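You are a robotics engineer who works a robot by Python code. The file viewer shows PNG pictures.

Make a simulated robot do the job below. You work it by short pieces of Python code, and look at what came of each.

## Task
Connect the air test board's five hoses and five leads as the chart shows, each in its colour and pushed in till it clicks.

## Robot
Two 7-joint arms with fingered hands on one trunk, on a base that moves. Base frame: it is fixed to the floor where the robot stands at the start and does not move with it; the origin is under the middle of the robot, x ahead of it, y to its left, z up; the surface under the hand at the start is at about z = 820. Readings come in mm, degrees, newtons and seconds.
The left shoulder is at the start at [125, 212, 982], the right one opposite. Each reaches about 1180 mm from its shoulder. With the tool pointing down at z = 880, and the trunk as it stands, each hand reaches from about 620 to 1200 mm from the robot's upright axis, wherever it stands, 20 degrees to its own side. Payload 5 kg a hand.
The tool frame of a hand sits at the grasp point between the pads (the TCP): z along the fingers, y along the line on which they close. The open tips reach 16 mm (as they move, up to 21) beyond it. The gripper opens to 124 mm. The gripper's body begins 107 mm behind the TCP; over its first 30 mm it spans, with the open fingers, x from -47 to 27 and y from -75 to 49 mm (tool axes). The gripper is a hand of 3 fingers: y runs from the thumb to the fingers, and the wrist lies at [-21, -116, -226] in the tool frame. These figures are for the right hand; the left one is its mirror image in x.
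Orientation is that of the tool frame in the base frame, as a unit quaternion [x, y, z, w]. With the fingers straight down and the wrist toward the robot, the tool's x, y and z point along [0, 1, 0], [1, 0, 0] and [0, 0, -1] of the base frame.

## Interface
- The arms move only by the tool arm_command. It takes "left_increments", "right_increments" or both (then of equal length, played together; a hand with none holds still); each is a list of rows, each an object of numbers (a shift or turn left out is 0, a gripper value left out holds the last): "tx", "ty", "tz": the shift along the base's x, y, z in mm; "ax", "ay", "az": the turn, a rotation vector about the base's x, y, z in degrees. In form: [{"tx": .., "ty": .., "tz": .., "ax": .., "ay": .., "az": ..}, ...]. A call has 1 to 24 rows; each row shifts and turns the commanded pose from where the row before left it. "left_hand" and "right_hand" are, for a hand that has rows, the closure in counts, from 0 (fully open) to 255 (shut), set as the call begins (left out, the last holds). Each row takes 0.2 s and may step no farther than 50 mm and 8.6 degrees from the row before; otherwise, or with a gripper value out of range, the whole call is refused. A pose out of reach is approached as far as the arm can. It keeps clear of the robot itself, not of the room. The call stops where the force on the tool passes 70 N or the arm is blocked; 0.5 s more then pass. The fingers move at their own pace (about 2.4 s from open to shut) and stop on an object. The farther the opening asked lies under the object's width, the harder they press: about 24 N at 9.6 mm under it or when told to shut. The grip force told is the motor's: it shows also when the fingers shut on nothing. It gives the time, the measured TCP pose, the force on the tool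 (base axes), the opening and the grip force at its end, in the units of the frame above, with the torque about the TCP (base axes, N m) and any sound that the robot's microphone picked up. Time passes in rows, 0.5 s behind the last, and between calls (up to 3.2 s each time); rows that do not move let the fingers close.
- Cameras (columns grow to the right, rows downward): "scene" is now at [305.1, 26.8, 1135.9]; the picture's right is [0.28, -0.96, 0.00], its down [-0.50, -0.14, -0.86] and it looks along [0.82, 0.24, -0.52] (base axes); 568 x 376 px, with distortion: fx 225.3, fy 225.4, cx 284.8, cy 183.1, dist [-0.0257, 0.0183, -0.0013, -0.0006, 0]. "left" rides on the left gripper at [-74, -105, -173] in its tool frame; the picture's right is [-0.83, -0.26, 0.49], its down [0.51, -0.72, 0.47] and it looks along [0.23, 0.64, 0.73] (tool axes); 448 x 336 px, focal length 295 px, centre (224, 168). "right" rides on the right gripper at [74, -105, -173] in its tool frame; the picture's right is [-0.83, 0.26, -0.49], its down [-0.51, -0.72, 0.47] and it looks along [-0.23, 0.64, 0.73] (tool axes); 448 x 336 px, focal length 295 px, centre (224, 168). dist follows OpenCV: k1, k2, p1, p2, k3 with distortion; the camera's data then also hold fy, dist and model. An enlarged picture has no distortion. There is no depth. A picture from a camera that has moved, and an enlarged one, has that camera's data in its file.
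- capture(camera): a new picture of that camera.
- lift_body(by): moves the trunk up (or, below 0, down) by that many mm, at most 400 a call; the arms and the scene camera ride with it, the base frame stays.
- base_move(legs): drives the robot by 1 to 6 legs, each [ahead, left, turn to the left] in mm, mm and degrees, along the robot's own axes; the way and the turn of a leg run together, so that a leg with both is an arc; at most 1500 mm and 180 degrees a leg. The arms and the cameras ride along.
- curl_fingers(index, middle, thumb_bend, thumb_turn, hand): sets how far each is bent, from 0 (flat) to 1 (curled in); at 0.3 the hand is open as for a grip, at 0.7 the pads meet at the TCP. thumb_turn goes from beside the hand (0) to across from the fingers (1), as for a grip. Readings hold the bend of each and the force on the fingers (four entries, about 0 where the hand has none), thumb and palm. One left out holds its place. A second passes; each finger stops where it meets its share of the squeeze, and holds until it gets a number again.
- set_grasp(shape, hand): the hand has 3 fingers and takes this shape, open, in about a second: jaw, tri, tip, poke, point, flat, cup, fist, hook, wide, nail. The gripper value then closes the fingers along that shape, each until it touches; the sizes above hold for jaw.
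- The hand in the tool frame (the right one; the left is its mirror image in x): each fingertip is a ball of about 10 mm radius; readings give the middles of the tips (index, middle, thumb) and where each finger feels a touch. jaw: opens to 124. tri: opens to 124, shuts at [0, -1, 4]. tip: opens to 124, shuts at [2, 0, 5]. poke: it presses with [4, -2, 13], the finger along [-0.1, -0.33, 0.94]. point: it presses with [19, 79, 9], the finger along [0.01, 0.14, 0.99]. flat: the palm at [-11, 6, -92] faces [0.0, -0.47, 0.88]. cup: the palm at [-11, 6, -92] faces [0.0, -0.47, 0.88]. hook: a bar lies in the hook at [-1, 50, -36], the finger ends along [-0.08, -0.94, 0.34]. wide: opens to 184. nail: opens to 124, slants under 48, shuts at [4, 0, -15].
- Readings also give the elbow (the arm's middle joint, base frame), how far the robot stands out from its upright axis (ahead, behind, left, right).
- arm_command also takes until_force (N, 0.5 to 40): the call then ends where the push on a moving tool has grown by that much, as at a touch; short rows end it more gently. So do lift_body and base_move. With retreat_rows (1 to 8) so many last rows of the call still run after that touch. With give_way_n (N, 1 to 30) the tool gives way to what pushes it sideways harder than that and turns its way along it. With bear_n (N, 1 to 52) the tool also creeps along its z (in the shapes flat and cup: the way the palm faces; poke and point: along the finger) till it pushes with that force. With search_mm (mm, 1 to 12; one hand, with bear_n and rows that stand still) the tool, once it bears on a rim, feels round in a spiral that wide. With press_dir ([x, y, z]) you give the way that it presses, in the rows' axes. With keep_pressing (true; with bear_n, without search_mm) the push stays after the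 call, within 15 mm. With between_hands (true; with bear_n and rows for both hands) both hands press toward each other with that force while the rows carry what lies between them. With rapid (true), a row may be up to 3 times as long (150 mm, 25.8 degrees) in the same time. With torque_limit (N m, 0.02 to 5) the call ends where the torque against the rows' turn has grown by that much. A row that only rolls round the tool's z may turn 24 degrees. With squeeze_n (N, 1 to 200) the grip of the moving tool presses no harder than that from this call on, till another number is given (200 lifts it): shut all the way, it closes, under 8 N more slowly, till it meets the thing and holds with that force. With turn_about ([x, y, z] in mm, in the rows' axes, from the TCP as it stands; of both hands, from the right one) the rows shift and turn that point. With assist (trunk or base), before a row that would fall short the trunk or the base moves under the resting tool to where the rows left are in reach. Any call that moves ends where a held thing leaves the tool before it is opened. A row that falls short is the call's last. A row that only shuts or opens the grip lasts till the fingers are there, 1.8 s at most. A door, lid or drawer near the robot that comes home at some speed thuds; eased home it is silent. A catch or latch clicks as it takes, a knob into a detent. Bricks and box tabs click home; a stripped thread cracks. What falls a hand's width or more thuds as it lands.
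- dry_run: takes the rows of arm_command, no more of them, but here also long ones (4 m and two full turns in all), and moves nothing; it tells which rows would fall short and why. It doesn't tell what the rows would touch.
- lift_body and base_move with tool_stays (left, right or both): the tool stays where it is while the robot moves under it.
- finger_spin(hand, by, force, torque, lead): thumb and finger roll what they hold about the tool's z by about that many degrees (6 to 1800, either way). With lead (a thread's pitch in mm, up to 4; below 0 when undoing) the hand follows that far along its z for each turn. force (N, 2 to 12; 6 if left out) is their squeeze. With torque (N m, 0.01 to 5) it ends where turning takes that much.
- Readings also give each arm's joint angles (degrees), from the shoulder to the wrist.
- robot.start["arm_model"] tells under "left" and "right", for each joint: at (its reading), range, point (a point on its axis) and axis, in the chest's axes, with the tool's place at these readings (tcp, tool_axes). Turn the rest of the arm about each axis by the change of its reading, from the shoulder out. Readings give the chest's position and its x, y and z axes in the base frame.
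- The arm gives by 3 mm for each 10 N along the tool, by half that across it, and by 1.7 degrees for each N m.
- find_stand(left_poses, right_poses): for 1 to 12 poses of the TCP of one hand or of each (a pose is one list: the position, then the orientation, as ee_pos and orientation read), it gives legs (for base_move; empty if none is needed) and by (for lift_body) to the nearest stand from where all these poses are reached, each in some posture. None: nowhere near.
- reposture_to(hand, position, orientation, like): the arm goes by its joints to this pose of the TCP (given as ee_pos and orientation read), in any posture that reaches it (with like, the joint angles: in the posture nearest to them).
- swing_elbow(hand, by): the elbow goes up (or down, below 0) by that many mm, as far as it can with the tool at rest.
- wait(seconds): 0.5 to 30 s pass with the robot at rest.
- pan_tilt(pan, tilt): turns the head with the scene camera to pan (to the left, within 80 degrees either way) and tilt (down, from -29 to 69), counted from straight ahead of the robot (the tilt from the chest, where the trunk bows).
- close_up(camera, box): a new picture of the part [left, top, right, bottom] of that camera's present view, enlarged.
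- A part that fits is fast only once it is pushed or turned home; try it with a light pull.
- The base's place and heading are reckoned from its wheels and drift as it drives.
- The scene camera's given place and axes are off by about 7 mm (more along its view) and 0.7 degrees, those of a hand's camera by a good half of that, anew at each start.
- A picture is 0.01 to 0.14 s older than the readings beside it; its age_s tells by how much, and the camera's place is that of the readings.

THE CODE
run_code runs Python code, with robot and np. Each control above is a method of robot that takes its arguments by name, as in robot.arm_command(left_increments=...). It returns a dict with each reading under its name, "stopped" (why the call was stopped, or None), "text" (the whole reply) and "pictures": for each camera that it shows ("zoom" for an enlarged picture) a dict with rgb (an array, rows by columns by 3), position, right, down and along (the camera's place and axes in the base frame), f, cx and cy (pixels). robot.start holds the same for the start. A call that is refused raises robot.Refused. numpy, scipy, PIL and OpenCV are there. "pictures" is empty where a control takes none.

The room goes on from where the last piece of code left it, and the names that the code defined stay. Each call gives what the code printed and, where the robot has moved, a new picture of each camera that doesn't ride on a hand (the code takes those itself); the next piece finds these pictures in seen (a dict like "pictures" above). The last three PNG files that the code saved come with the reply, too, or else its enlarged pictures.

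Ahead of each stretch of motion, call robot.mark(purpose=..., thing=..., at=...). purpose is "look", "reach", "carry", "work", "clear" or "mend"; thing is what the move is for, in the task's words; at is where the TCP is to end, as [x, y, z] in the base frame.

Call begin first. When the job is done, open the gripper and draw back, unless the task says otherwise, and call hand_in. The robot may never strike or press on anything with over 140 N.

Request:
begin()

```text
The code runs in /workdir/runs/start0.
clock: 0.0
left_ee_pos: [518.1, 561.5, 1268.1]
left_orientation: [0.707, 0.707, -0.001, 0.0]
left_force: [0.3, -0.5, -0.2]
left_moment: [-0.01, 0.04, -0.01]
left_opening: 123.7
left_grip_force: 0.0
left_shape: jaw
left_bend: [0.3, 0.3, 0.3, 0.97]
left_finger forces: [0.0, 0.0, 0.1, 0.1, 0.0, 0.0]
left_fingertips: [[-9.0, 70.8, 4.9], [16.0, 70.7, 5.2], [-0.8, -72.2, 2.4]]
left_joint angles: [52.2, 108.9, 39.7, 92.1, 107.7, -101.1, 14.3]
left_elbow: [118.7, 656.1, 1161.8]
right_ee_pos: [640.6, 36.6, 1219.0]
right_orientation: [0.707, 0.707, 0.0, 0.001]
right_force: [0.6, -0.5, -0.3]
right_moment: [0.01, 0.0, -0.03]
right_opening: 123.5
right_grip_force: 0.0
right_shape: jaw
right_bend: [0.3, 0.3, 0.3, 0.97]
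right_finger forces: [0.0, 0.0, 0.0, 0.0, 0.1, 0.1]
right_fingertips: [[8.9, 71.1, 4.9], [-16.4, 71.4, 5.2], [0.4, -72.7, 2.2]]
right_joint angles: [159.3, 21.9, -62.3, 99.2, 84.9, -115.2, 74.2]
right_elbow: [519.3, -361.2, 1209.2]
trunk travel left (down, up): [-175.0, 388.0]
robot x, y, heading: [2.4, -1.0, -0.1]
stands out: [736.0, 305.0, 738.0, 447.0]
chest position: [110.5, -1.0, 995.6]
chest axes: [[0.7503, 0.0, -0.6611], [0.0, 1.0, 0.0], [0.6611, 0.0, 0.7503]]
head pan, tilt: [16.1, 31.1]
at 0 s; pictures: scene
```

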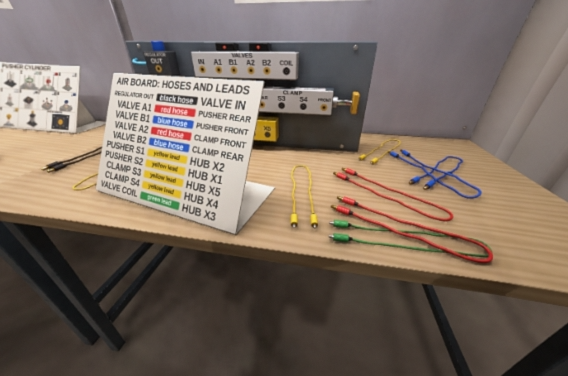

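```python
from PIL import Image
import cv2, os
print(robot.start.keys())
print({k:v for k,v in robot.start['pictures']['scene'].items() if k!='rgb'})
def save(p,name,scale=1):
    im=Image.fromarray(p['rgb'] if isinstance(p,dict) else p)
    if scale!=1: im=im.resize((int(im.width*scale),int(im.height*scale)),Image.LANCZOS)
    im.save(name)
z=robot.close_up(camera='scene',box=[90,60,280,240])
print(z.keys()); print({k:v for k,v in z['pictures']['zoom'].items() if k!='rgb'}, z['pictures']['zoom']['rgb'].shape)
save(z['pictures']['zoom'],'chart.png')
l=robot.capture(camera='left');r=robot.capture(camera='right')
save(l['pictures']['left'],'l.png',2);save(r['pictures']['right'],'r.png',2)
print(robot.start['arm_model'])
```

```text
dict_keys(['stopped', 'text', 'clock', 'left_ee_pos', 'left_orientation', 'left_force', 'left_moment', 'left_opening', 'left_grip_force', 'left_shape', 'left_bend', 'left_finger forces', 'left_fingertips', 'left_joint angles', 'left_elbow', 'right_ee_pos', 'right_orientation', 'right_force', 'right_moment', 'right_opening', 'right_grip_force', 'right_shape', 'right_bend', 'right_finger forces', 'right_fingertips', 'right_joint angles', 'right_elbow', 'trunk travel left (down, up)', 'robot x, y, heading', 'stands out', 'chest position', 'chest axes', 'head pan, tilt', 'pictures', 'arm_model'])
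{'position': array([ 305.1,   26.8, 1135.9]), 'right': array([ 0.2766, -0.961 ,  0.    ]), 'down': array([-0.497 , -0.1431, -0.8559]), 'along': array([ 0.8225,  0.2367, -0.5172]), 'f': 225.3, 'cx': 284.8, 'cy': 183.1, 'fy': 225.4, 'dist': array([-0.0257,  0.0183, -0.0013, -0.0006,  0.    ]), 'model': 'radial', 'age_s': 0.029}
dict_keys(['stopped', 'text', '2.08 times; it has an f, cx and cy of its own', 'pictures'])
{'position': array([ 305.1,   26.8, 1135.9]), 'right': array([ 0.2766, -0.961 ,  0.    ]), 'down': array([-0.497 , -0.1431, -0.8559]), 'along': array([ 0.8225,  0.2367, -0.5172]), 'f': 467.8, 'cx': 492.8, 'cy': 256.8, 'age_s': 0.029} (377, 568, 3)
{'left': {'at': [52.22, 108.95, 39.7, 92.14, 107.73, -101.07, 14.31], 'range': [[-66.0, 170.0], [-23.0, 147.0], [-147.0, 147.0], [2.0, 144.0], [-164.0, 164.0], [-115.0, 115.0], [-172.0, 172.0]], 'point': [[20.0, 127.9, 0.0], [20.0, 211.7, 0.0], [-16.8, 347.5, 28.5], [-103.0, 656.8, 130.3], [-111.8, 656.1, 275.8], [-110.8, 583.3, 567.1], [-56.9, 583.3, 556.1]], 'axis': [[0.0, -1.0, 0.0], [0.6126, 0.0, 0.7904], [0.2567, -0.9458, -0.1989], [0.9665, 0.2498, 0.0592], [-0.0033, 0.2426, -0.9701], [-0.0498, -0.969, -0.2421], [-0.9795, 0.0, 0.2013]], 'slides': [False, False, False, False, False, False, False], 'tcp': [125.2, 562.0, 474.5], 'tool_axes': [[0.0, 1.0, 0.0], [0.7503, 0.0, 0.6611], [0.6611, 0.0, -0.7503]]}, 'right': {'at': [159.29, 21.86, -62.32, 99.17, 84.94, -115.17, 74.17], 'range': [[-66.0, 170.0], [-23.0, 147.0], [-147.0, 147.0], [2.0, 144.0], [-164.0, 164.0], [-115.0, 115.0], [-172.0, 172.0]], 'point': [[20.0, -128.0, 0.0], [20.0, -211.7, 0.0], [67.1, -265.2, 124.6], [165.6, -360.3, 432.3], [123.7, -245.8, 512.1], [13.7, 15.7, 610.7], [67.6, 15.7, 599.6]], 'axis': [[0.0, -1.0, 0.0], [0.9354, 0.0, -0.3537], [0.3282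, -0.3723, 0.8681], [-0.8895, -0.4311, 0.1514], [-0.3661, 0.8707, 0.3283], [0.1938, -0.2737, 0.9421], [0.9795, -0.0005, -0.2017]], 'slides': [False, False, False, False, False, False, False], 'tcp': [249.7, 37.0, 518.0], 'tool_axes': [[0.0007, 1.0, 0.0009], [0.7505, -0.0011, 0.6609], [0.6609, 0.0002, -0.7505]]}}
at 0 s; pictures: chart.png, l.png, r.png
```

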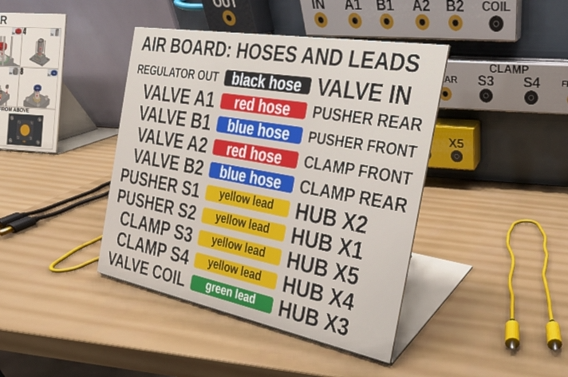

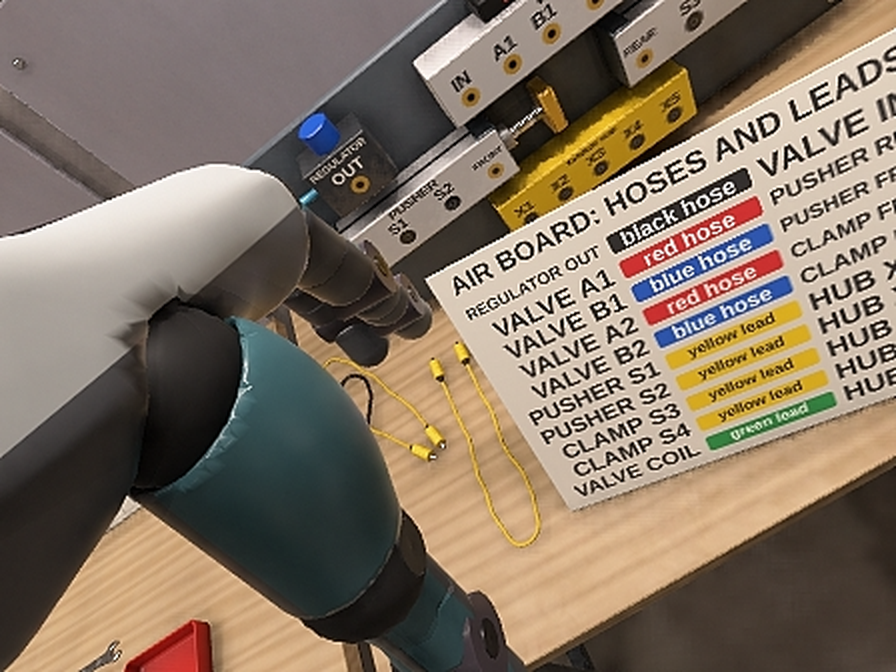

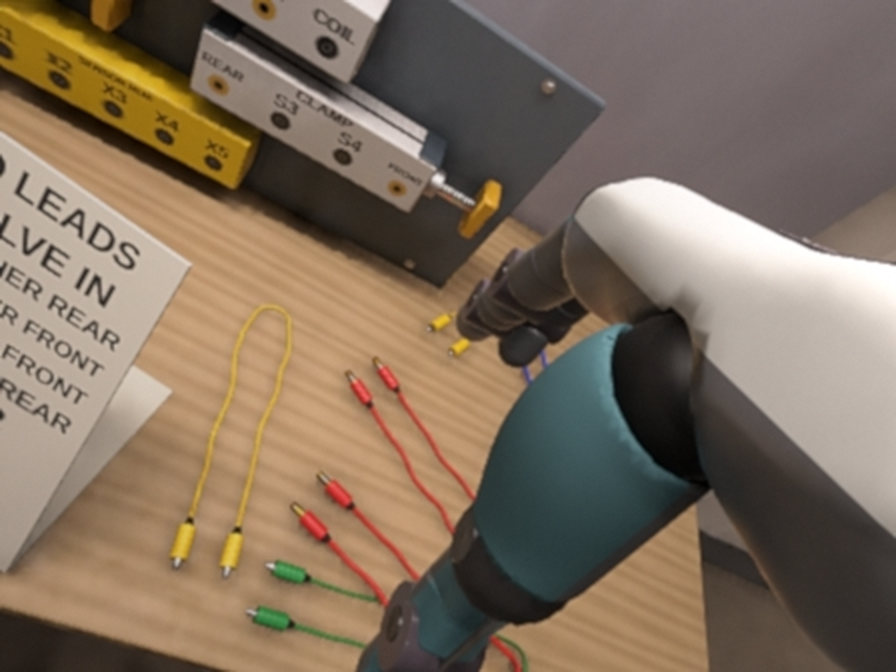

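```python
S0=robot.start['pictures']['scene']; L0=l['pictures']['left']; R0=r['pictures']['right']
for p in (L0,R0): print({k:v for k,v in p.items() if k!='rgb'})
def zoom(cam,box,name=None,scale=2):
    z=robot.close_up(camera=cam,box=[int(b) for b in box])['pictures']['zoom']
    if name: save(z,name,scale)
    return z
z1=zoom('scene',[110,70,260,170],'a.png')
z2=zoom('scene',[110,140,260,240],'b.png')
z3=zoom('scene',[120,30,380,160],'c.png')
```

```text
{'position': array([ 412.5,  488. , 1442.1]), 'right': array([-0.262 , -0.8304, -0.4917]), 'down': array([-0.7211,  0.5071, -0.4722]), 'along': array([ 0.6414,  0.2309, -0.7316]), 'f': 294.7, 'cx': 224.0, 'cy': 168.0, 'age_s': 0.029}
{'position': array([ 536.2,  109.9, 1392.2]), 'right': array([ 0.2607, -0.83  ,  0.4931]), 'down': array([-0.7232, -0.5062, -0.4697]), 'along': array([ 0.6395, -0.2342, -0.7322]), 'f': 294.7, 'cx': 224.0, 'cy': 168.0, 'age_s': 0.056}
at 0 s; pictures: a.png, b.png, c.png
```

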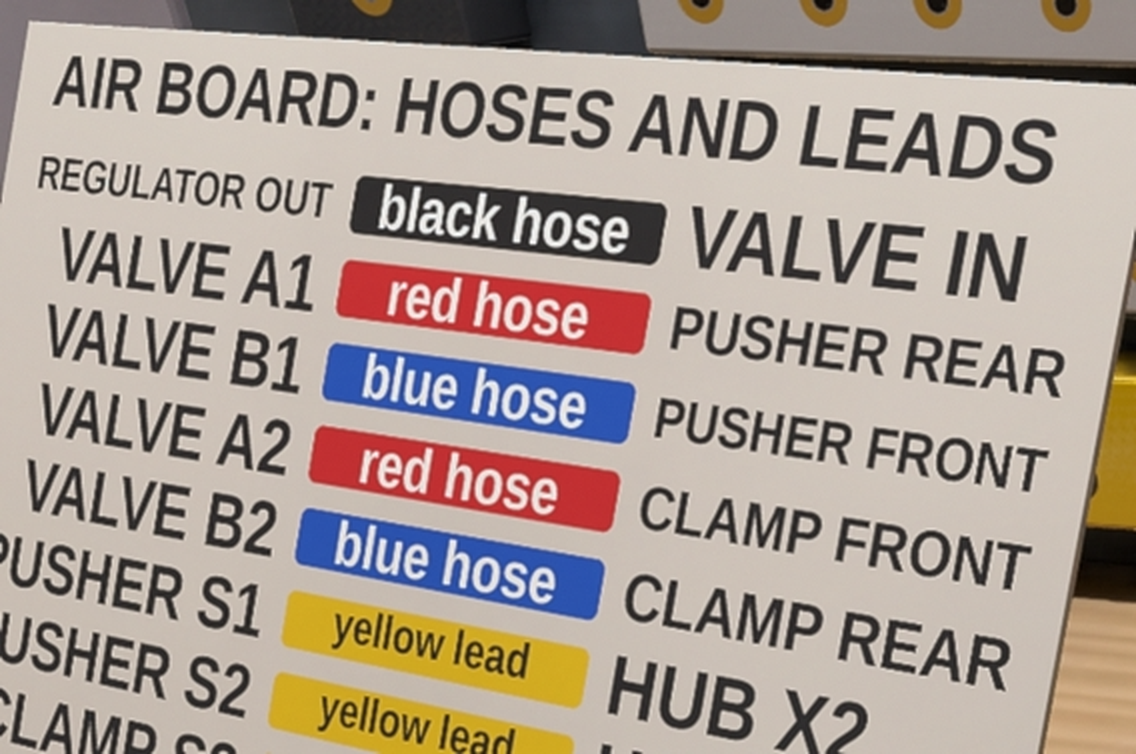

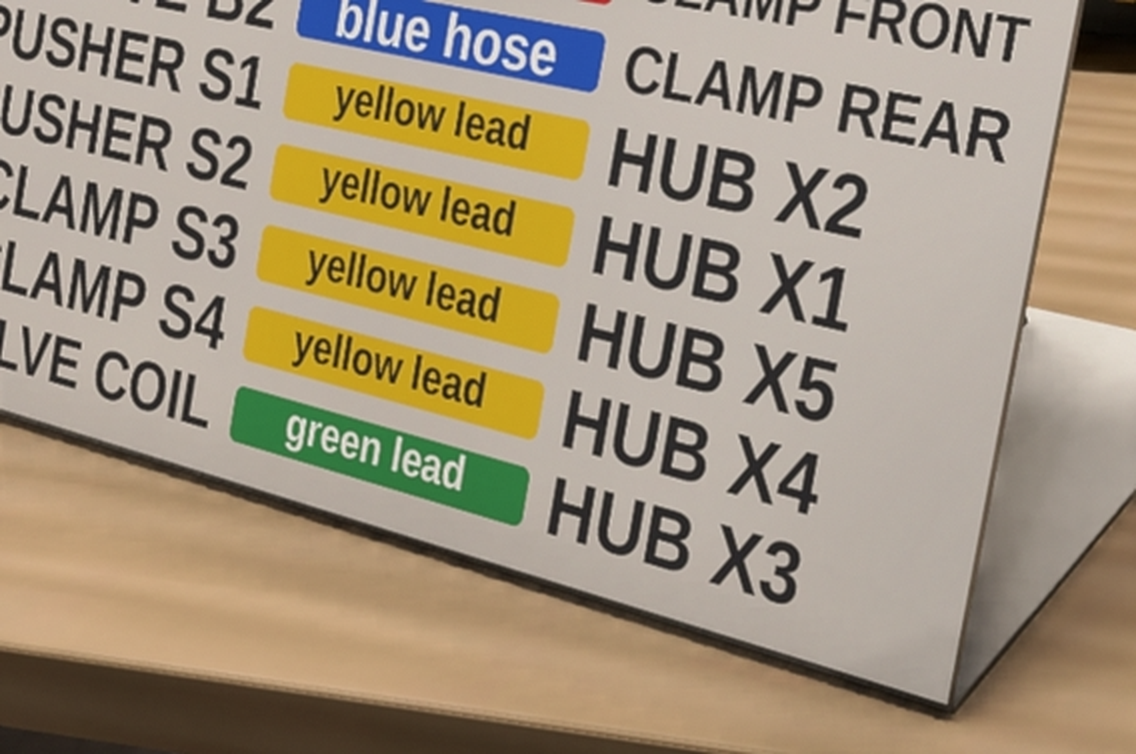

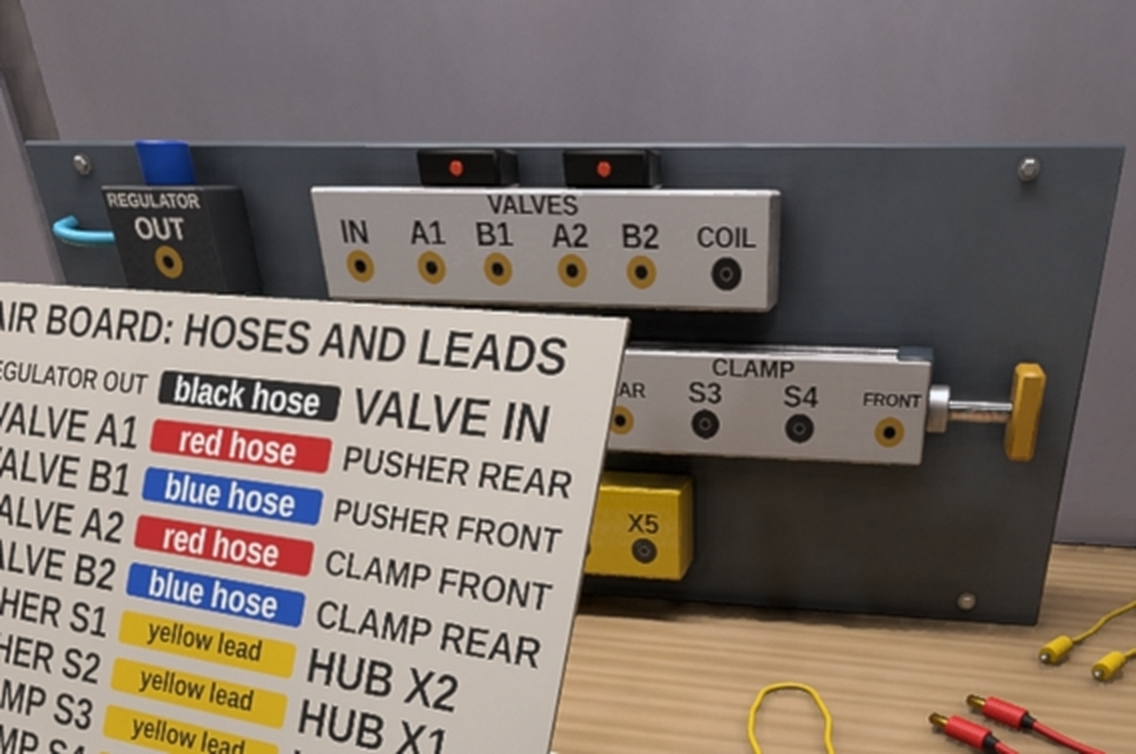

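```python
zl=zoom('left',[130,0,370,150],'a.png')
zr=zoom('right',[0,0,260,160],'b.png')
zs=zoom('scene',[280,120,510,280],'c.png')
for p in (z3,zl,zr,zs): print(p['rgb'].shape,p['f'],p['cx'],p['cy'])
```

```text
(377, 568, 3) 488.5 359.7 380.3
(336, 448, 3) 550.1 175.5 313.6
(336, 448, 3) 507.7 386.0 289.5
(377, 568, 3) 526.0 24.2 147.8
at 0 s; pictures: a.png, b.png, c.png
```

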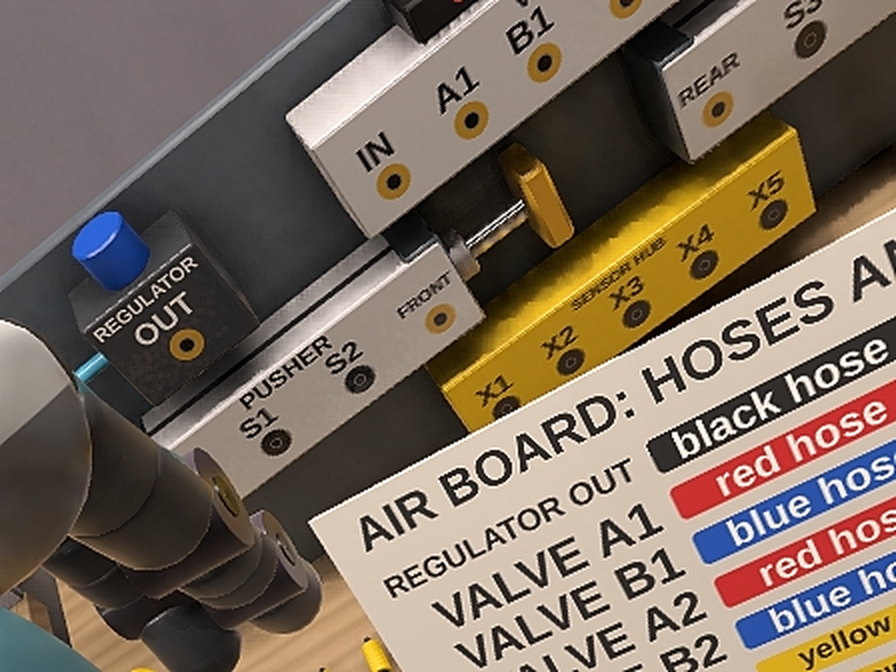

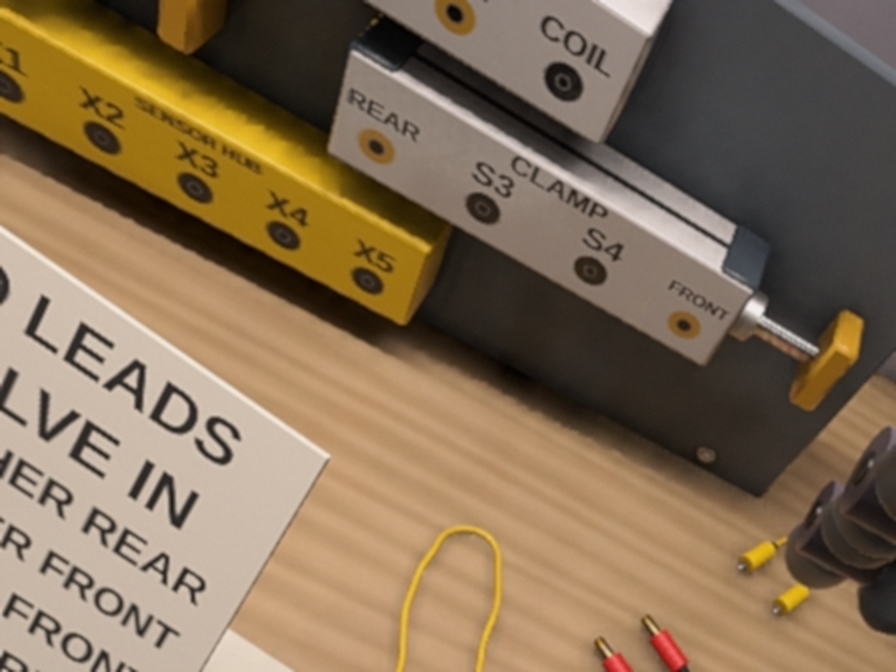

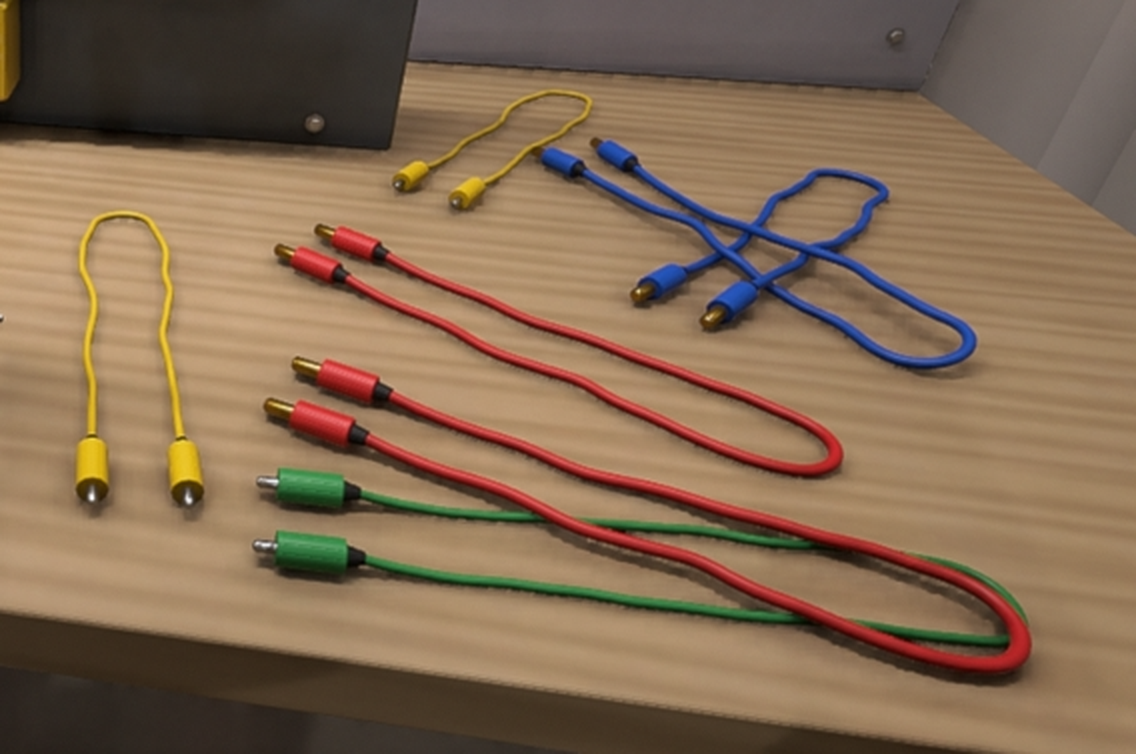

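```python
def ray(p,u,v,s=1):
    # u,v in picture scaled by s
    u=(u+0.5)/s-0.5; v=(v+0.5)/s-0.5
    if 'dist' in p:
        K=np.array([[p['f'],0,p['cx']],[0,p['fy'],p['cy']],[0,0,1]])
        x,y=cv2.undistortPoints(np.array([[[u,v]]],float),K,p['dist'])[0,0]
    else:
        x=(u-p['cx'])/p['f']; y=(v-p['cy'])/p['f']
    d=p['along']+x*p['right']+y*p['down']
    return np.array(p['position'],float), d/np.linalg.norm(d)
def tri(*rays):
    A=np.zeros((3,3));b=np.zeros(3)
    for o,d in rays:
        M=np.eye(3)-np.outer(d,d);A+=M;b+=M@o
    X=np.linalg.solve(A,b)
    return X,[round(float(np.linalg.norm(np.cross(X-o,d))),1) for o,d in rays]
def onz(rr,z):
    o,d=rr; return o+d*(z-o[2])/d[2]
def proj(p,X):
    X=np.atleast_2d(X)-p['position']
    x=X@p['right']/(X@p['along']); y=X@p['down']/(X@p['along'])
    if 'dist' in p:
        k1,k2,p1,p2,k3=p['dist']; r2=x*x+y*y; k=1+k1*r2+k2*r2*r2
        x,y=x*k+2*p1*x*y+p2*(r2+2*x*x), y*k+p1*(r2+2*y*y)+2*p2*x*y
    return np.c_[p['f']*x+p['cx'],p.get('fy',p['f'])*y+p['cy']]
np.set_printoptions(precision=1,suppress=True)
sc={'OUT':(168,262),'IN':(360,266),'A1':(431,268),'B1':(497,269),'A2':(572,271),'B2':(641,272),'COIL':(726,274),'CR':(620,421),'S3':(705,424),'S4':(799,428),'CF':(889,432),'X5':(644,551)}
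lc={'OUT':(186,345),'IN':(394,181),'A1':(471,120),'B1':(544,63),'CR':(718,109),'S3':(810,39),'X5':(773,214),'X4':(704,265),'X3':(637,313),'X2':(570,361),'PF':(440,319),'S2':(360,379),'S1':(276,442)}
rc={'B2':(455,13),'COIL':(564,81),'CR':(377,146),'S3':(483,207),'S4':(590,270),'CF':(684,325),'X5':(367,280),'X4':(283,235),'X3':(195,187),'X2':(102,138),'X1':(6,87)}
for k in set(sc)|set(lc)|set(rc):
    rs=[ray(p,*d[k],2) for p,d in ((z3,sc),(zl,lc),(zr,rc)) if k in d]
    if len(rs)>1: print(k,*tri(*rs))
def topview(p,z=826,x0=500,x1=1150,y0=-450,y1=900,res=1.0):
    xs=np.arange(x1,x0,-res); ys=np.arange(y1,y0,-res)
    Y,X=np.meshgrid(ys,xs); P=np.c_[X.ravel(),Y.ravel(),np.full(X.size,z)]
    uv=proj(p,P).astype(np.float32); uv[((P-p['position'])@p['along'])<=10]=-10
    return cv2.remap(p['rgb'],uv[:,0].reshape(X.shape),uv[:,1].reshape(X.shape),cv2.INTER_CUBIC)
for p,n in ((S0,'a'),(L0,'b'),(R0,'c')):
    save(topview(p),n+'.png')
```

```text
COIL [1021.8  216.8 1077.4] [11.6, 11.6]
X4 [1031.3  329.7  867.6] [2.8, 2.8]
X3 [1026.7  385.1  867.6] [3.0, 3.0]
B2 [1015.9  275.8 1077.1] [11.8, 11.8]
CR [1018.6  295.7  978.9] [14.3, 6.0, 11.3]
IN [ 991.9  488.1 1083.4] [8.5, 8.5]
A1 [ 997.8  434.5 1082.9] [8.4, 8.4]
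S4 [1027.7  163.1  978.1] [11.6, 11.6]
B1 [1002.2  385.3 1082.9] [8.2, 8.2]
CF [1032.9   98.9  978.6] [11.4, 11.4]
OUT [ 977.5  640.9 1083.6] [8.7, 8.7]
S3 [1023.6  231.3  980. ] [13.9, 5.8, 10.8]
X5 [1019.7  281.   879.6] [14.7, 5.9, 11.3]
X2 [1023.7  441.7  865.3] [3.7, 3.7]
at 0 s; pictures: a.png, b.png, c.png
```

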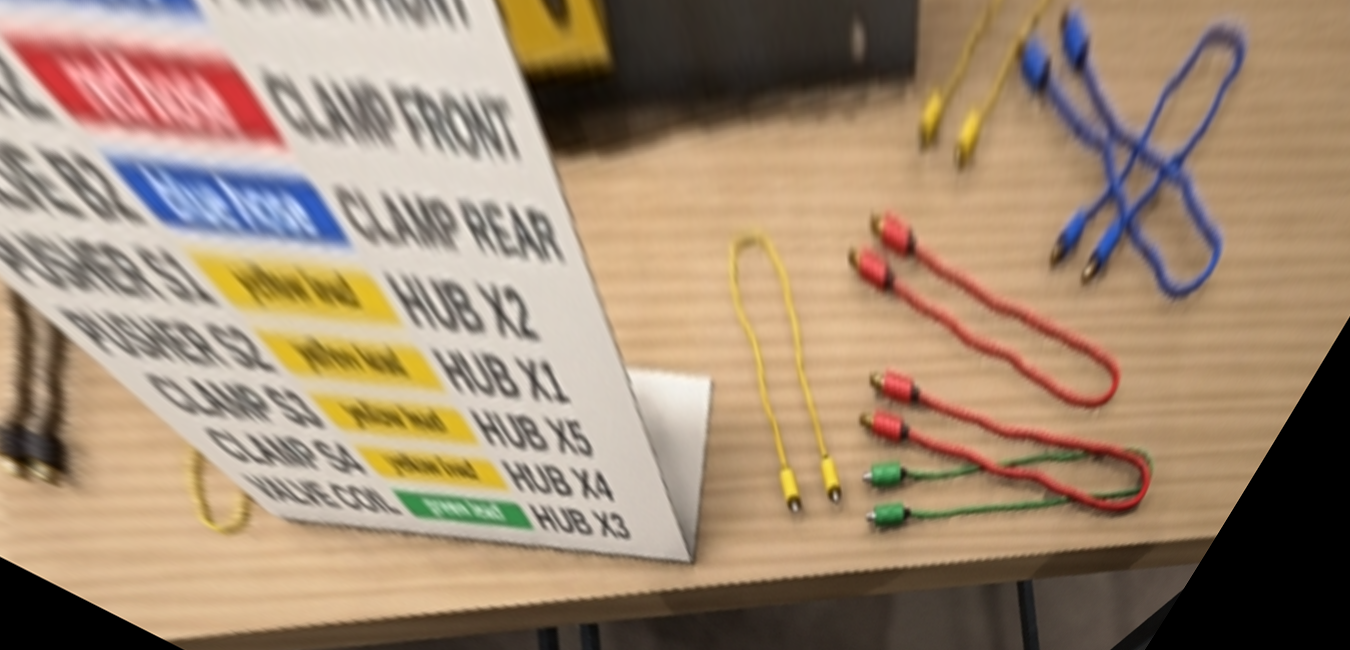

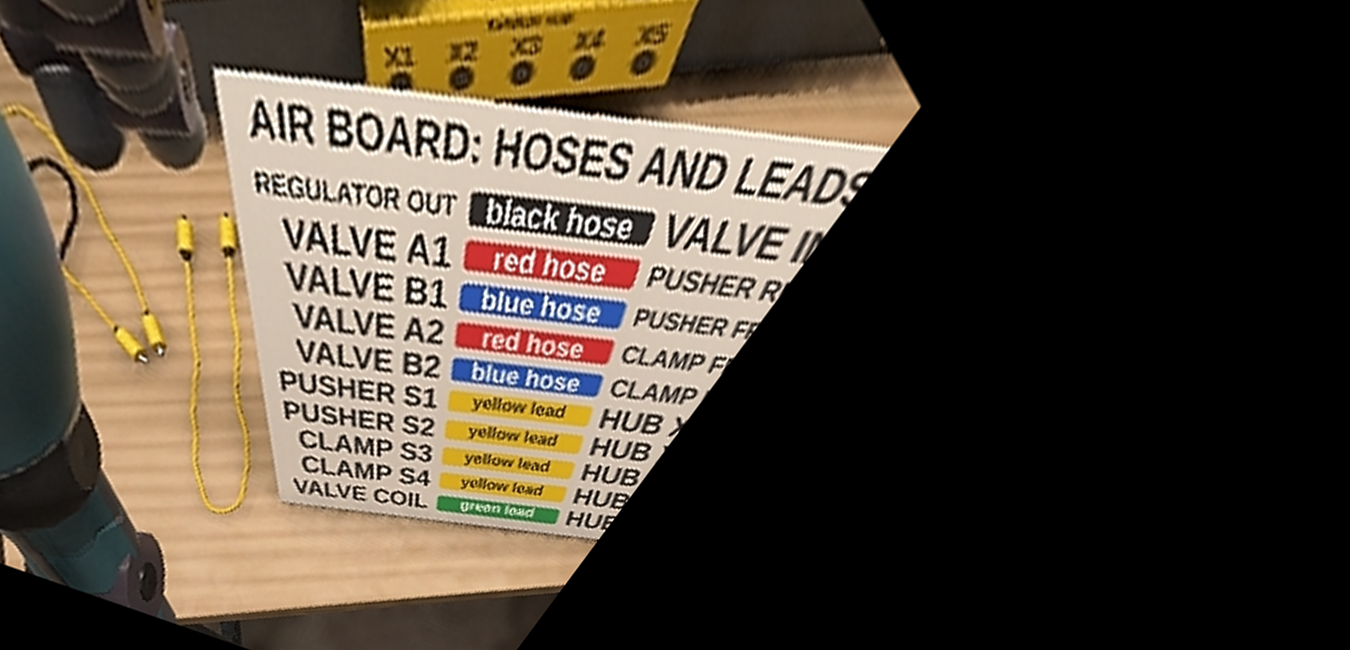

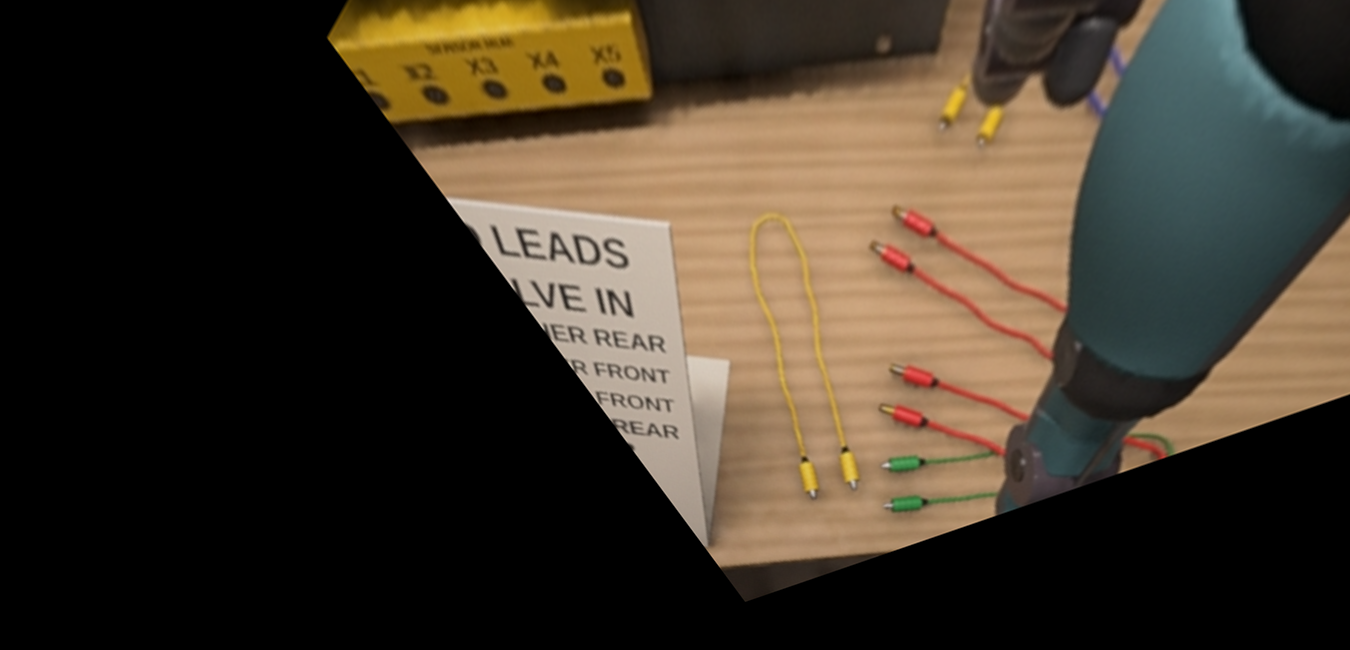

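```python
import time
print(os.cpu_count())
t=time.time()
za=zoom('scene',[0,110,140,210],'a.png')
print(time.time()-t)
zb=zoom('right',[190,90,330,200],'b.png')
zc=zoom('left',[130,130,290,290],'c.png')
print(robot.start['text'])
```

```text
2
1.7783839702606201
clock: 0.0
left_ee_pos: [518.1, 561.5, 1268.1]
left_orientation: [0.707, 0.707, -0.001, 0.0]
left_force: [0.3, -0.5, -0.2]
left_moment: [-0.01, 0.04, -0.01]
left_opening: 123.7
left_grip_force: 0.0
left_shape: jaw
left_bend: [0.3, 0.3, 0.3, 0.97]
left_finger forces: [0.0, 0.0, 0.1, 0.1, 0.0, 0.0]
left_fingertips: [[-9.0, 70.8, 4.9], [16.0, 70.7, 5.2], [-0.8, -72.2, 2.4]]
left_joint angles: [52.2, 108.9, 39.7, 92.1, 107.7, -101.1, 14.3]
left_elbow: [118.7, 656.1, 1161.8]
right_ee_pos: [640.6, 36.6, 1219.0]
right_orientation: [0.707, 0.707, 0.0, 0.001]
right_force: [0.6, -0.5, -0.3]
right_moment: [0.01, 0.0, -0.03]
right_opening: 123.5
right_grip_force: 0.0
right_shape: jaw
right_bend: [0.3, 0.3, 0.3, 0.97]
right_finger forces: [0.0, 0.0, 0.0, 0.0, 0.1, 0.1]
right_fingertips: [[8.9, 71.1, 4.9], [-16.4, 71.4, 5.2], [0.4, -72.7, 2.2]]
right_joint angles: [159.3, 21.9, -62.3, 99.2, 84.9, -115.2, 74.2]
right_elbow: [519.3, -361.2, 1209.2]
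trunk travel left (down, up): [-175.0, 388.0]
robot x, y, heading: [2.4, -1.0, -0.1]
stands out: [736.0, 305.0, 738.0, 447.0]
chest position: [110.5, -1.0, 995.6]
chest axes: [[0.7503, 0.0, -0.6611], [0.0, 1.0, 0.0], [0.6611, 0.0, 0.7503]]
head pan, tilt: [16.1, 31.1]
at 0 s; pictures: a.png, b.png, c.png
```

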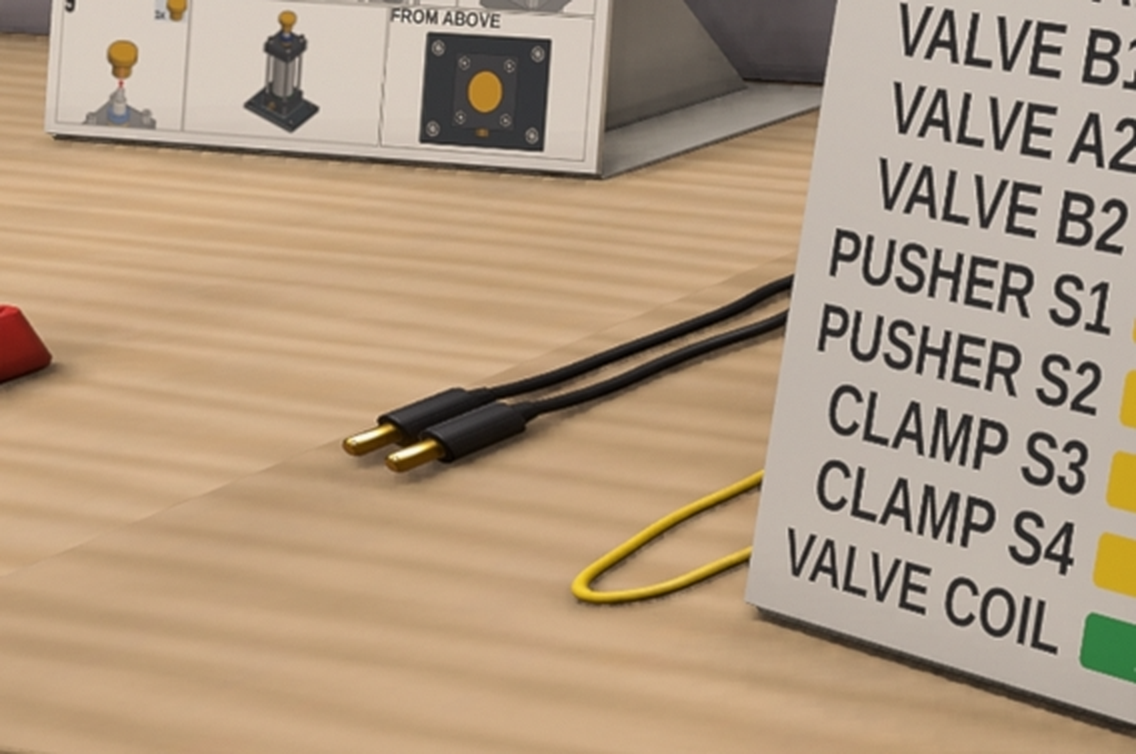

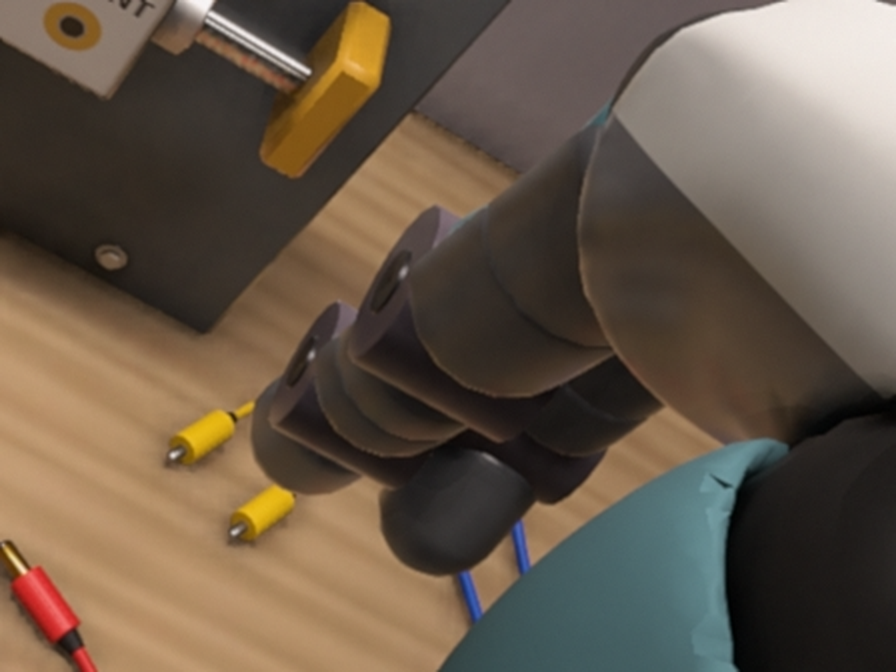

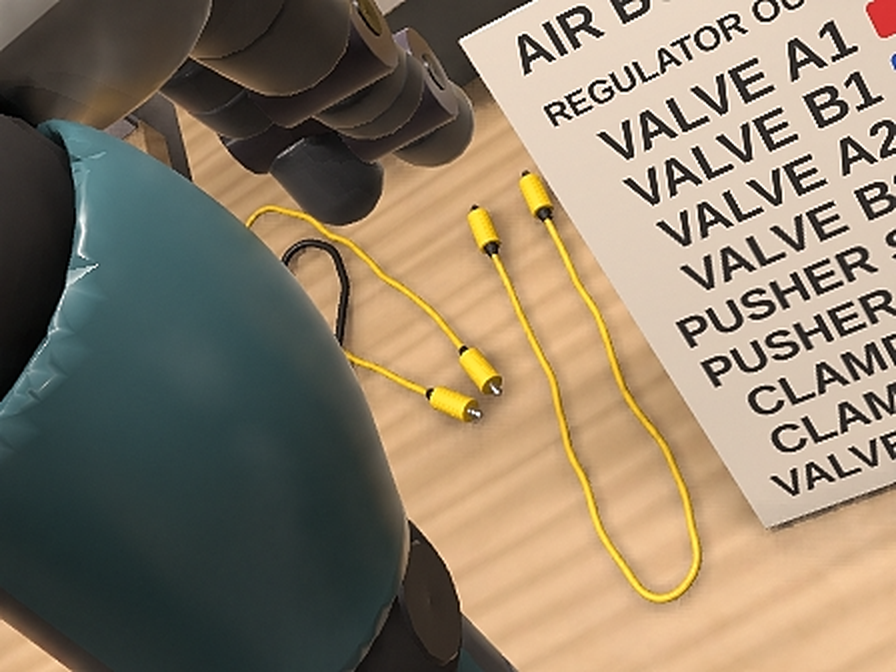

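```python
from scipy.spatial.transform import Rotation as Rot
from scipy.optimize import least_squares
CAL={'scene':np.zeros(6),'left':np.zeros(6),'right':np.zeros(6)}
for p in (S0,z1,z2,z3,zs,za): p['cam']='scene'
for p in (L0,zl,zc): p['cam']='left'
for p in (R0,zr,zb): p['cam']='right'
def cor(p,cal=None):
    c=(cal or CAL)[p['cam']]
    R=np.c_[p['right'],p['down'],p['along']]
    U,_,Vt=np.linalg.svd(R); R=U@Vt
    R2=R@Rot.from_rotvec(np.radians(c[3:])).as_matrix()
    q=dict(p); q['position']=np.array(p['position'])+R@c[:3]; q['right'],q['down'],q['along']=R2.T
    return q
OBS=[]
def add(name,p,u,v,s=1): OBS.append((name,{k:x for k,x in p.items() if k!='rgb'},(u+.5)/s-.5,(v+.5)/s-.5))
for p,d in ((z3,sc),(zl,lc),(zr,rc)):
    for k,(u,v) in d.items(): add(k,p,u,v,2)
add('cTR',z3,630,318,2);add('cTR',zr,329,458,2);add('cTL',z1,30,21,2);add('cTL',zc,459,38,2)
add('cBL',za,748,603,2);add('cBL',zc,768,526,2);add('cBR',z2,950,712,2);add('cBR',R0,6,571,2)
add('bBR',zs,390,149,2);add('bBR',zb,205,333,2);add('bscrew',zs,315,124,2);add('bscrew',zb,111,257,2)
add('bTR',z3,1124,148,2);add('bTR',R0,605,103,2);add('bscrewT',z3,1028,168,2);add('bscrewT',R0,548,87,2)
for n,a,b in (('y1a',(92,497),(177,565)),('y1b',(189,501),(227,573)),('g1',(259,482),(267,566)),('g2',(255,546),(249,612)),('r1a',(266,405),(294,507)),('r1b',(294,363),(321,476)),('r2a',(277,249),(349,373)),('r2b',(317,229),(376,359))):
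    add(n,zs,*a,2); add(n,R0,*b,2)
add('y2a',zs,398,184,2);add('y2a',zb,171,459,2);add('y2b',zs,456,203,2);add('y2b',zb,234,537,2)
add('loop',za,578,592,2);add('loop',zc,665,601,2)
def BA(obs,extra=None,verbose=True):
    names=[n for n in dict.fromkeys(o[0] for o in obs) if sum(o[0]==n for o in obs)>1]
    obs=[o for o in obs if o[0] in names]
    X0=np.array([tri(*[ray(cor(o[1]),o[2],o[3]) for o in obs if o[0]==n])[0] for n in names])
    cams=['scene','left','right']; sig=np.r_[[4,4,7,.5,.5,.5],[2.5,2.5,4,.3,.3,.3],[2.5,2.5,4,.3,.3,.3]]
    def f(x):
        cal={c:x[6*i:6*i+6] for i,c in enumerate(cams)}; X=dict(zip(names,x[18:].reshape(-1,3)))
        r=[x[:18]/sig]; cache={}
        for n,p,u,v in obs:
            key=(p['cam'],tuple(p['position']),tuple(p['along']),p['f'],p['cx'],p['cy'])
            if key not in cache: cache[key]=cor(p,cal)
            r.append((proj(cache[key],X[n])[0]-[u,v])/p['f']/0.0012)
        if extra: r.append(extra(X))
        return np.concatenate(r)
    s=least_squares(f,np.r_[np.concatenate([CAL[c] for c in cams]),X0.ravel()],loss='soft_l1')
    for i,c in enumerate(cams): CAL[c]=s.x[6*i:6*i+6]
    X=dict(zip(names,s.x[18:].reshape(-1,3)))
    if verbose:
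        print({c:np.round(v,2).tolist() for c,v in CAL.items()}); print('rms',np.sqrt(np.mean(s.fun[18:]**2)))
    return X
def ex(X):
    r=[]
    for g in (['OUT','IN','A1','B1','B2','COIL'],['CR','S3','S4','CF'],['X2','X3','X4','X5']):
        zz=np.array([X[k][2] for k in g]); r+=list((zz-zz.mean())/0.5)
    r+=[(X[k][2]-827)/3 for k in ('y1a','y1b','g1','g2','r1a','r1b','r2a','r2b','y2a','y2b')]
    r+=[(X[k][2]-821)/3 for k in ('bBR','cBL','cBR')]
    return np.array(r)
X=BA(OBS,ex)
for k,v in X.items(): print(k,v)
```

```text
{'scene': [8.99, -6.04, 0.26, -0.05, 0.56, 0.06], 'left': [0.13, 0.37, 2.56, -0.1, 0.03, 0.06], 'right': [-0.97, 0.32, -6.38, 0.34, -0.36, 0.25]}
rms 0.3878521085300357
OUT [ 993.2  639.9 1079.7]
IN [1006.7  484.3 1079.8]
A1 [1011.9  429.8 1079.7]
B1 [1015.9  379.8 1079.7]
B2 [1023.5  273.6 1079.8]
COIL [1029.6  214.  1079.8]
CR [1023.2  294.3  979.5]
S3 [1029.   229.6  979.7]
S4 [1034.6  159.9  979.7]
CF [1039.9   95.   979.8]
X5 [1024.5  279.8  879.4]
X4 [1019.5  334.6  879.4]
X3 [1014.9  389.2  879.5]
X2 [1010.   444.2  879.4]
cTR [ 746.6  181.2 1085.5]
cTL [ 798.7  602.6 1084.2]
cBL [648.5 619.5 822.7]
cBR [602.9 201.3 819.4]
bBR [1104.8  -32.8  819.7]
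bscrew [1096.8   24.7  836.7]
bTR [1114.1  -33.2 1154.1]
bscrewT [1091.7   25.4 1142.7]
y1a [652.6  93.3 826.6]
y1b [663.1  52.3 825.3]
g1 [681.3  23.7 827.5]
g2 [641.8  21.  826.8]
r1a [739.5  25.5 827.7]
r1b [779.3  14.7 828.2]
r2a [904.3  34.4 827.2]
r2b [941.   12.3 826.2]
y2a [1022.3  -37.3  827.6]
y2b [1003.4  -75.3  827. ]
loop [638.7 685.3 821.4]
at 0 s; pictures: none, as the robot has not moved
```

```python
ST={}
def upd(r):
    global ST
    ST={**ST,**{k:v for k,v in r.items() if k not in('pictures',)}}
    return r
upd(robot.start)
robot.mark(purpose='look',thing='air test board behind the chart',at=[640.6,36.6,1219.0])
r=upd(robot.lift_body(by=360,tool_stays='both'))
print(r['text'])
```

```text
clock: 6.1
left_ee_pos: [517.9, 561.5, 1267.1]
left_orientation: [0.707, 0.707, -0.001, -0.001]
left_force: [-0.4, -0.3, 0.2]
left_moment: [0.0, -0.01, -0.04]
left_opening: 123.7
left_grip_force: 0.1
left_shape: jaw
left_bend: [0.3, 0.3, 0.3, 0.97]
left_finger forces: [0.1, 0.1, 0.0, 0.0, 0.0, 0.1]
left_fingertips: [[-9.0, 70.8, 4.9], [16.0, 70.7, 5.2], [-0.8, -72.2, 2.4]]
left_joint angles: [28.6, 62.9, 27.1, 116.5, 68.4, -103.3, 12.6]
left_elbow: [111.3, 643.9, 1164.4]
right_ee_pos: [640.1, 36.3, 1218.2]
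right_orientation: [0.707, 0.707, 0.0, 0.0]
right_force: [-0.1, -0.6, -0.1]
right_moment: [0.03, 0.0, 0.02]
right_opening: 123.5
right_grip_force: 0.0
right_shape: jaw
right_bend: [0.3, 0.3, 0.3, 0.97]
right_finger forces: [0.0, 0.0, 0.0, 0.0, 0.1, 0.0]
right_fingertips: [[8.9, 71.1, 4.9], [-16.4, 71.4, 5.2], [0.4, -72.7, 2.2]]
right_joint angles: [112.6, 30.2, -88.5, 115.3, 63.0, -89.0, 85.2]
right_elbow: [454.9, -422.0, 1419.6]
trunk travel left (down, up): [-535.0, 28.0]
robot x, y, heading: [2.4, -1.0, -0.1]
stands out: [736.0, 260.0, 730.0, 493.0]
chest position: [8.4, -0.5, 1356.4]
chest axes: [[0.9727, 0.0, -0.232], [0.0, 1.0, 0.0], [0.232, 0.0, 0.9727]]
head pan, tilt: [16.1, 31.1]
at 6 s; pictures: scene
```

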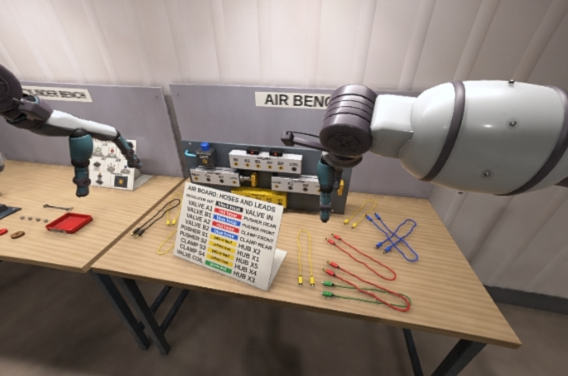

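```python
S1=seen['scene']; S1['cam']='scene'
print({k:v for k,v in S1.items() if k!='rgb'})
def zoom(cam,box,name=None,scale=2):
    z=robot.close_up(camera=cam,box=[int(round(b)) for b in box])['pictures']['zoom']; z['cam']=cam
    if name: save(z,name,scale)
    return z
h1=zoom('scene',[260,60,500,230],'a.png')
h2=zoom('scene',[0,55,190,205],'b.png')
h3=zoom('scene',[170,125,350,235],'c.png')
```

```text
{'position': array([ 159.2,   26.8, 1536.7]), 'right': array([ 0.3, -1. ,  0. ]), 'down': array([-0.5, -0.1, -0.9]), 'along': array([ 0.8,  0.2, -0.5]), 'f': 225.3, 'cx': 284.8, 'cy': 183.1, 'fy': 225.4, 'dist': array([-0.,  0., -0., -0.,  0.]), 'model': 'radial', 'age_s': 0.051, 'cam': 'scene'}
at 6 s; pictures: a.png, b.png, c.png
```

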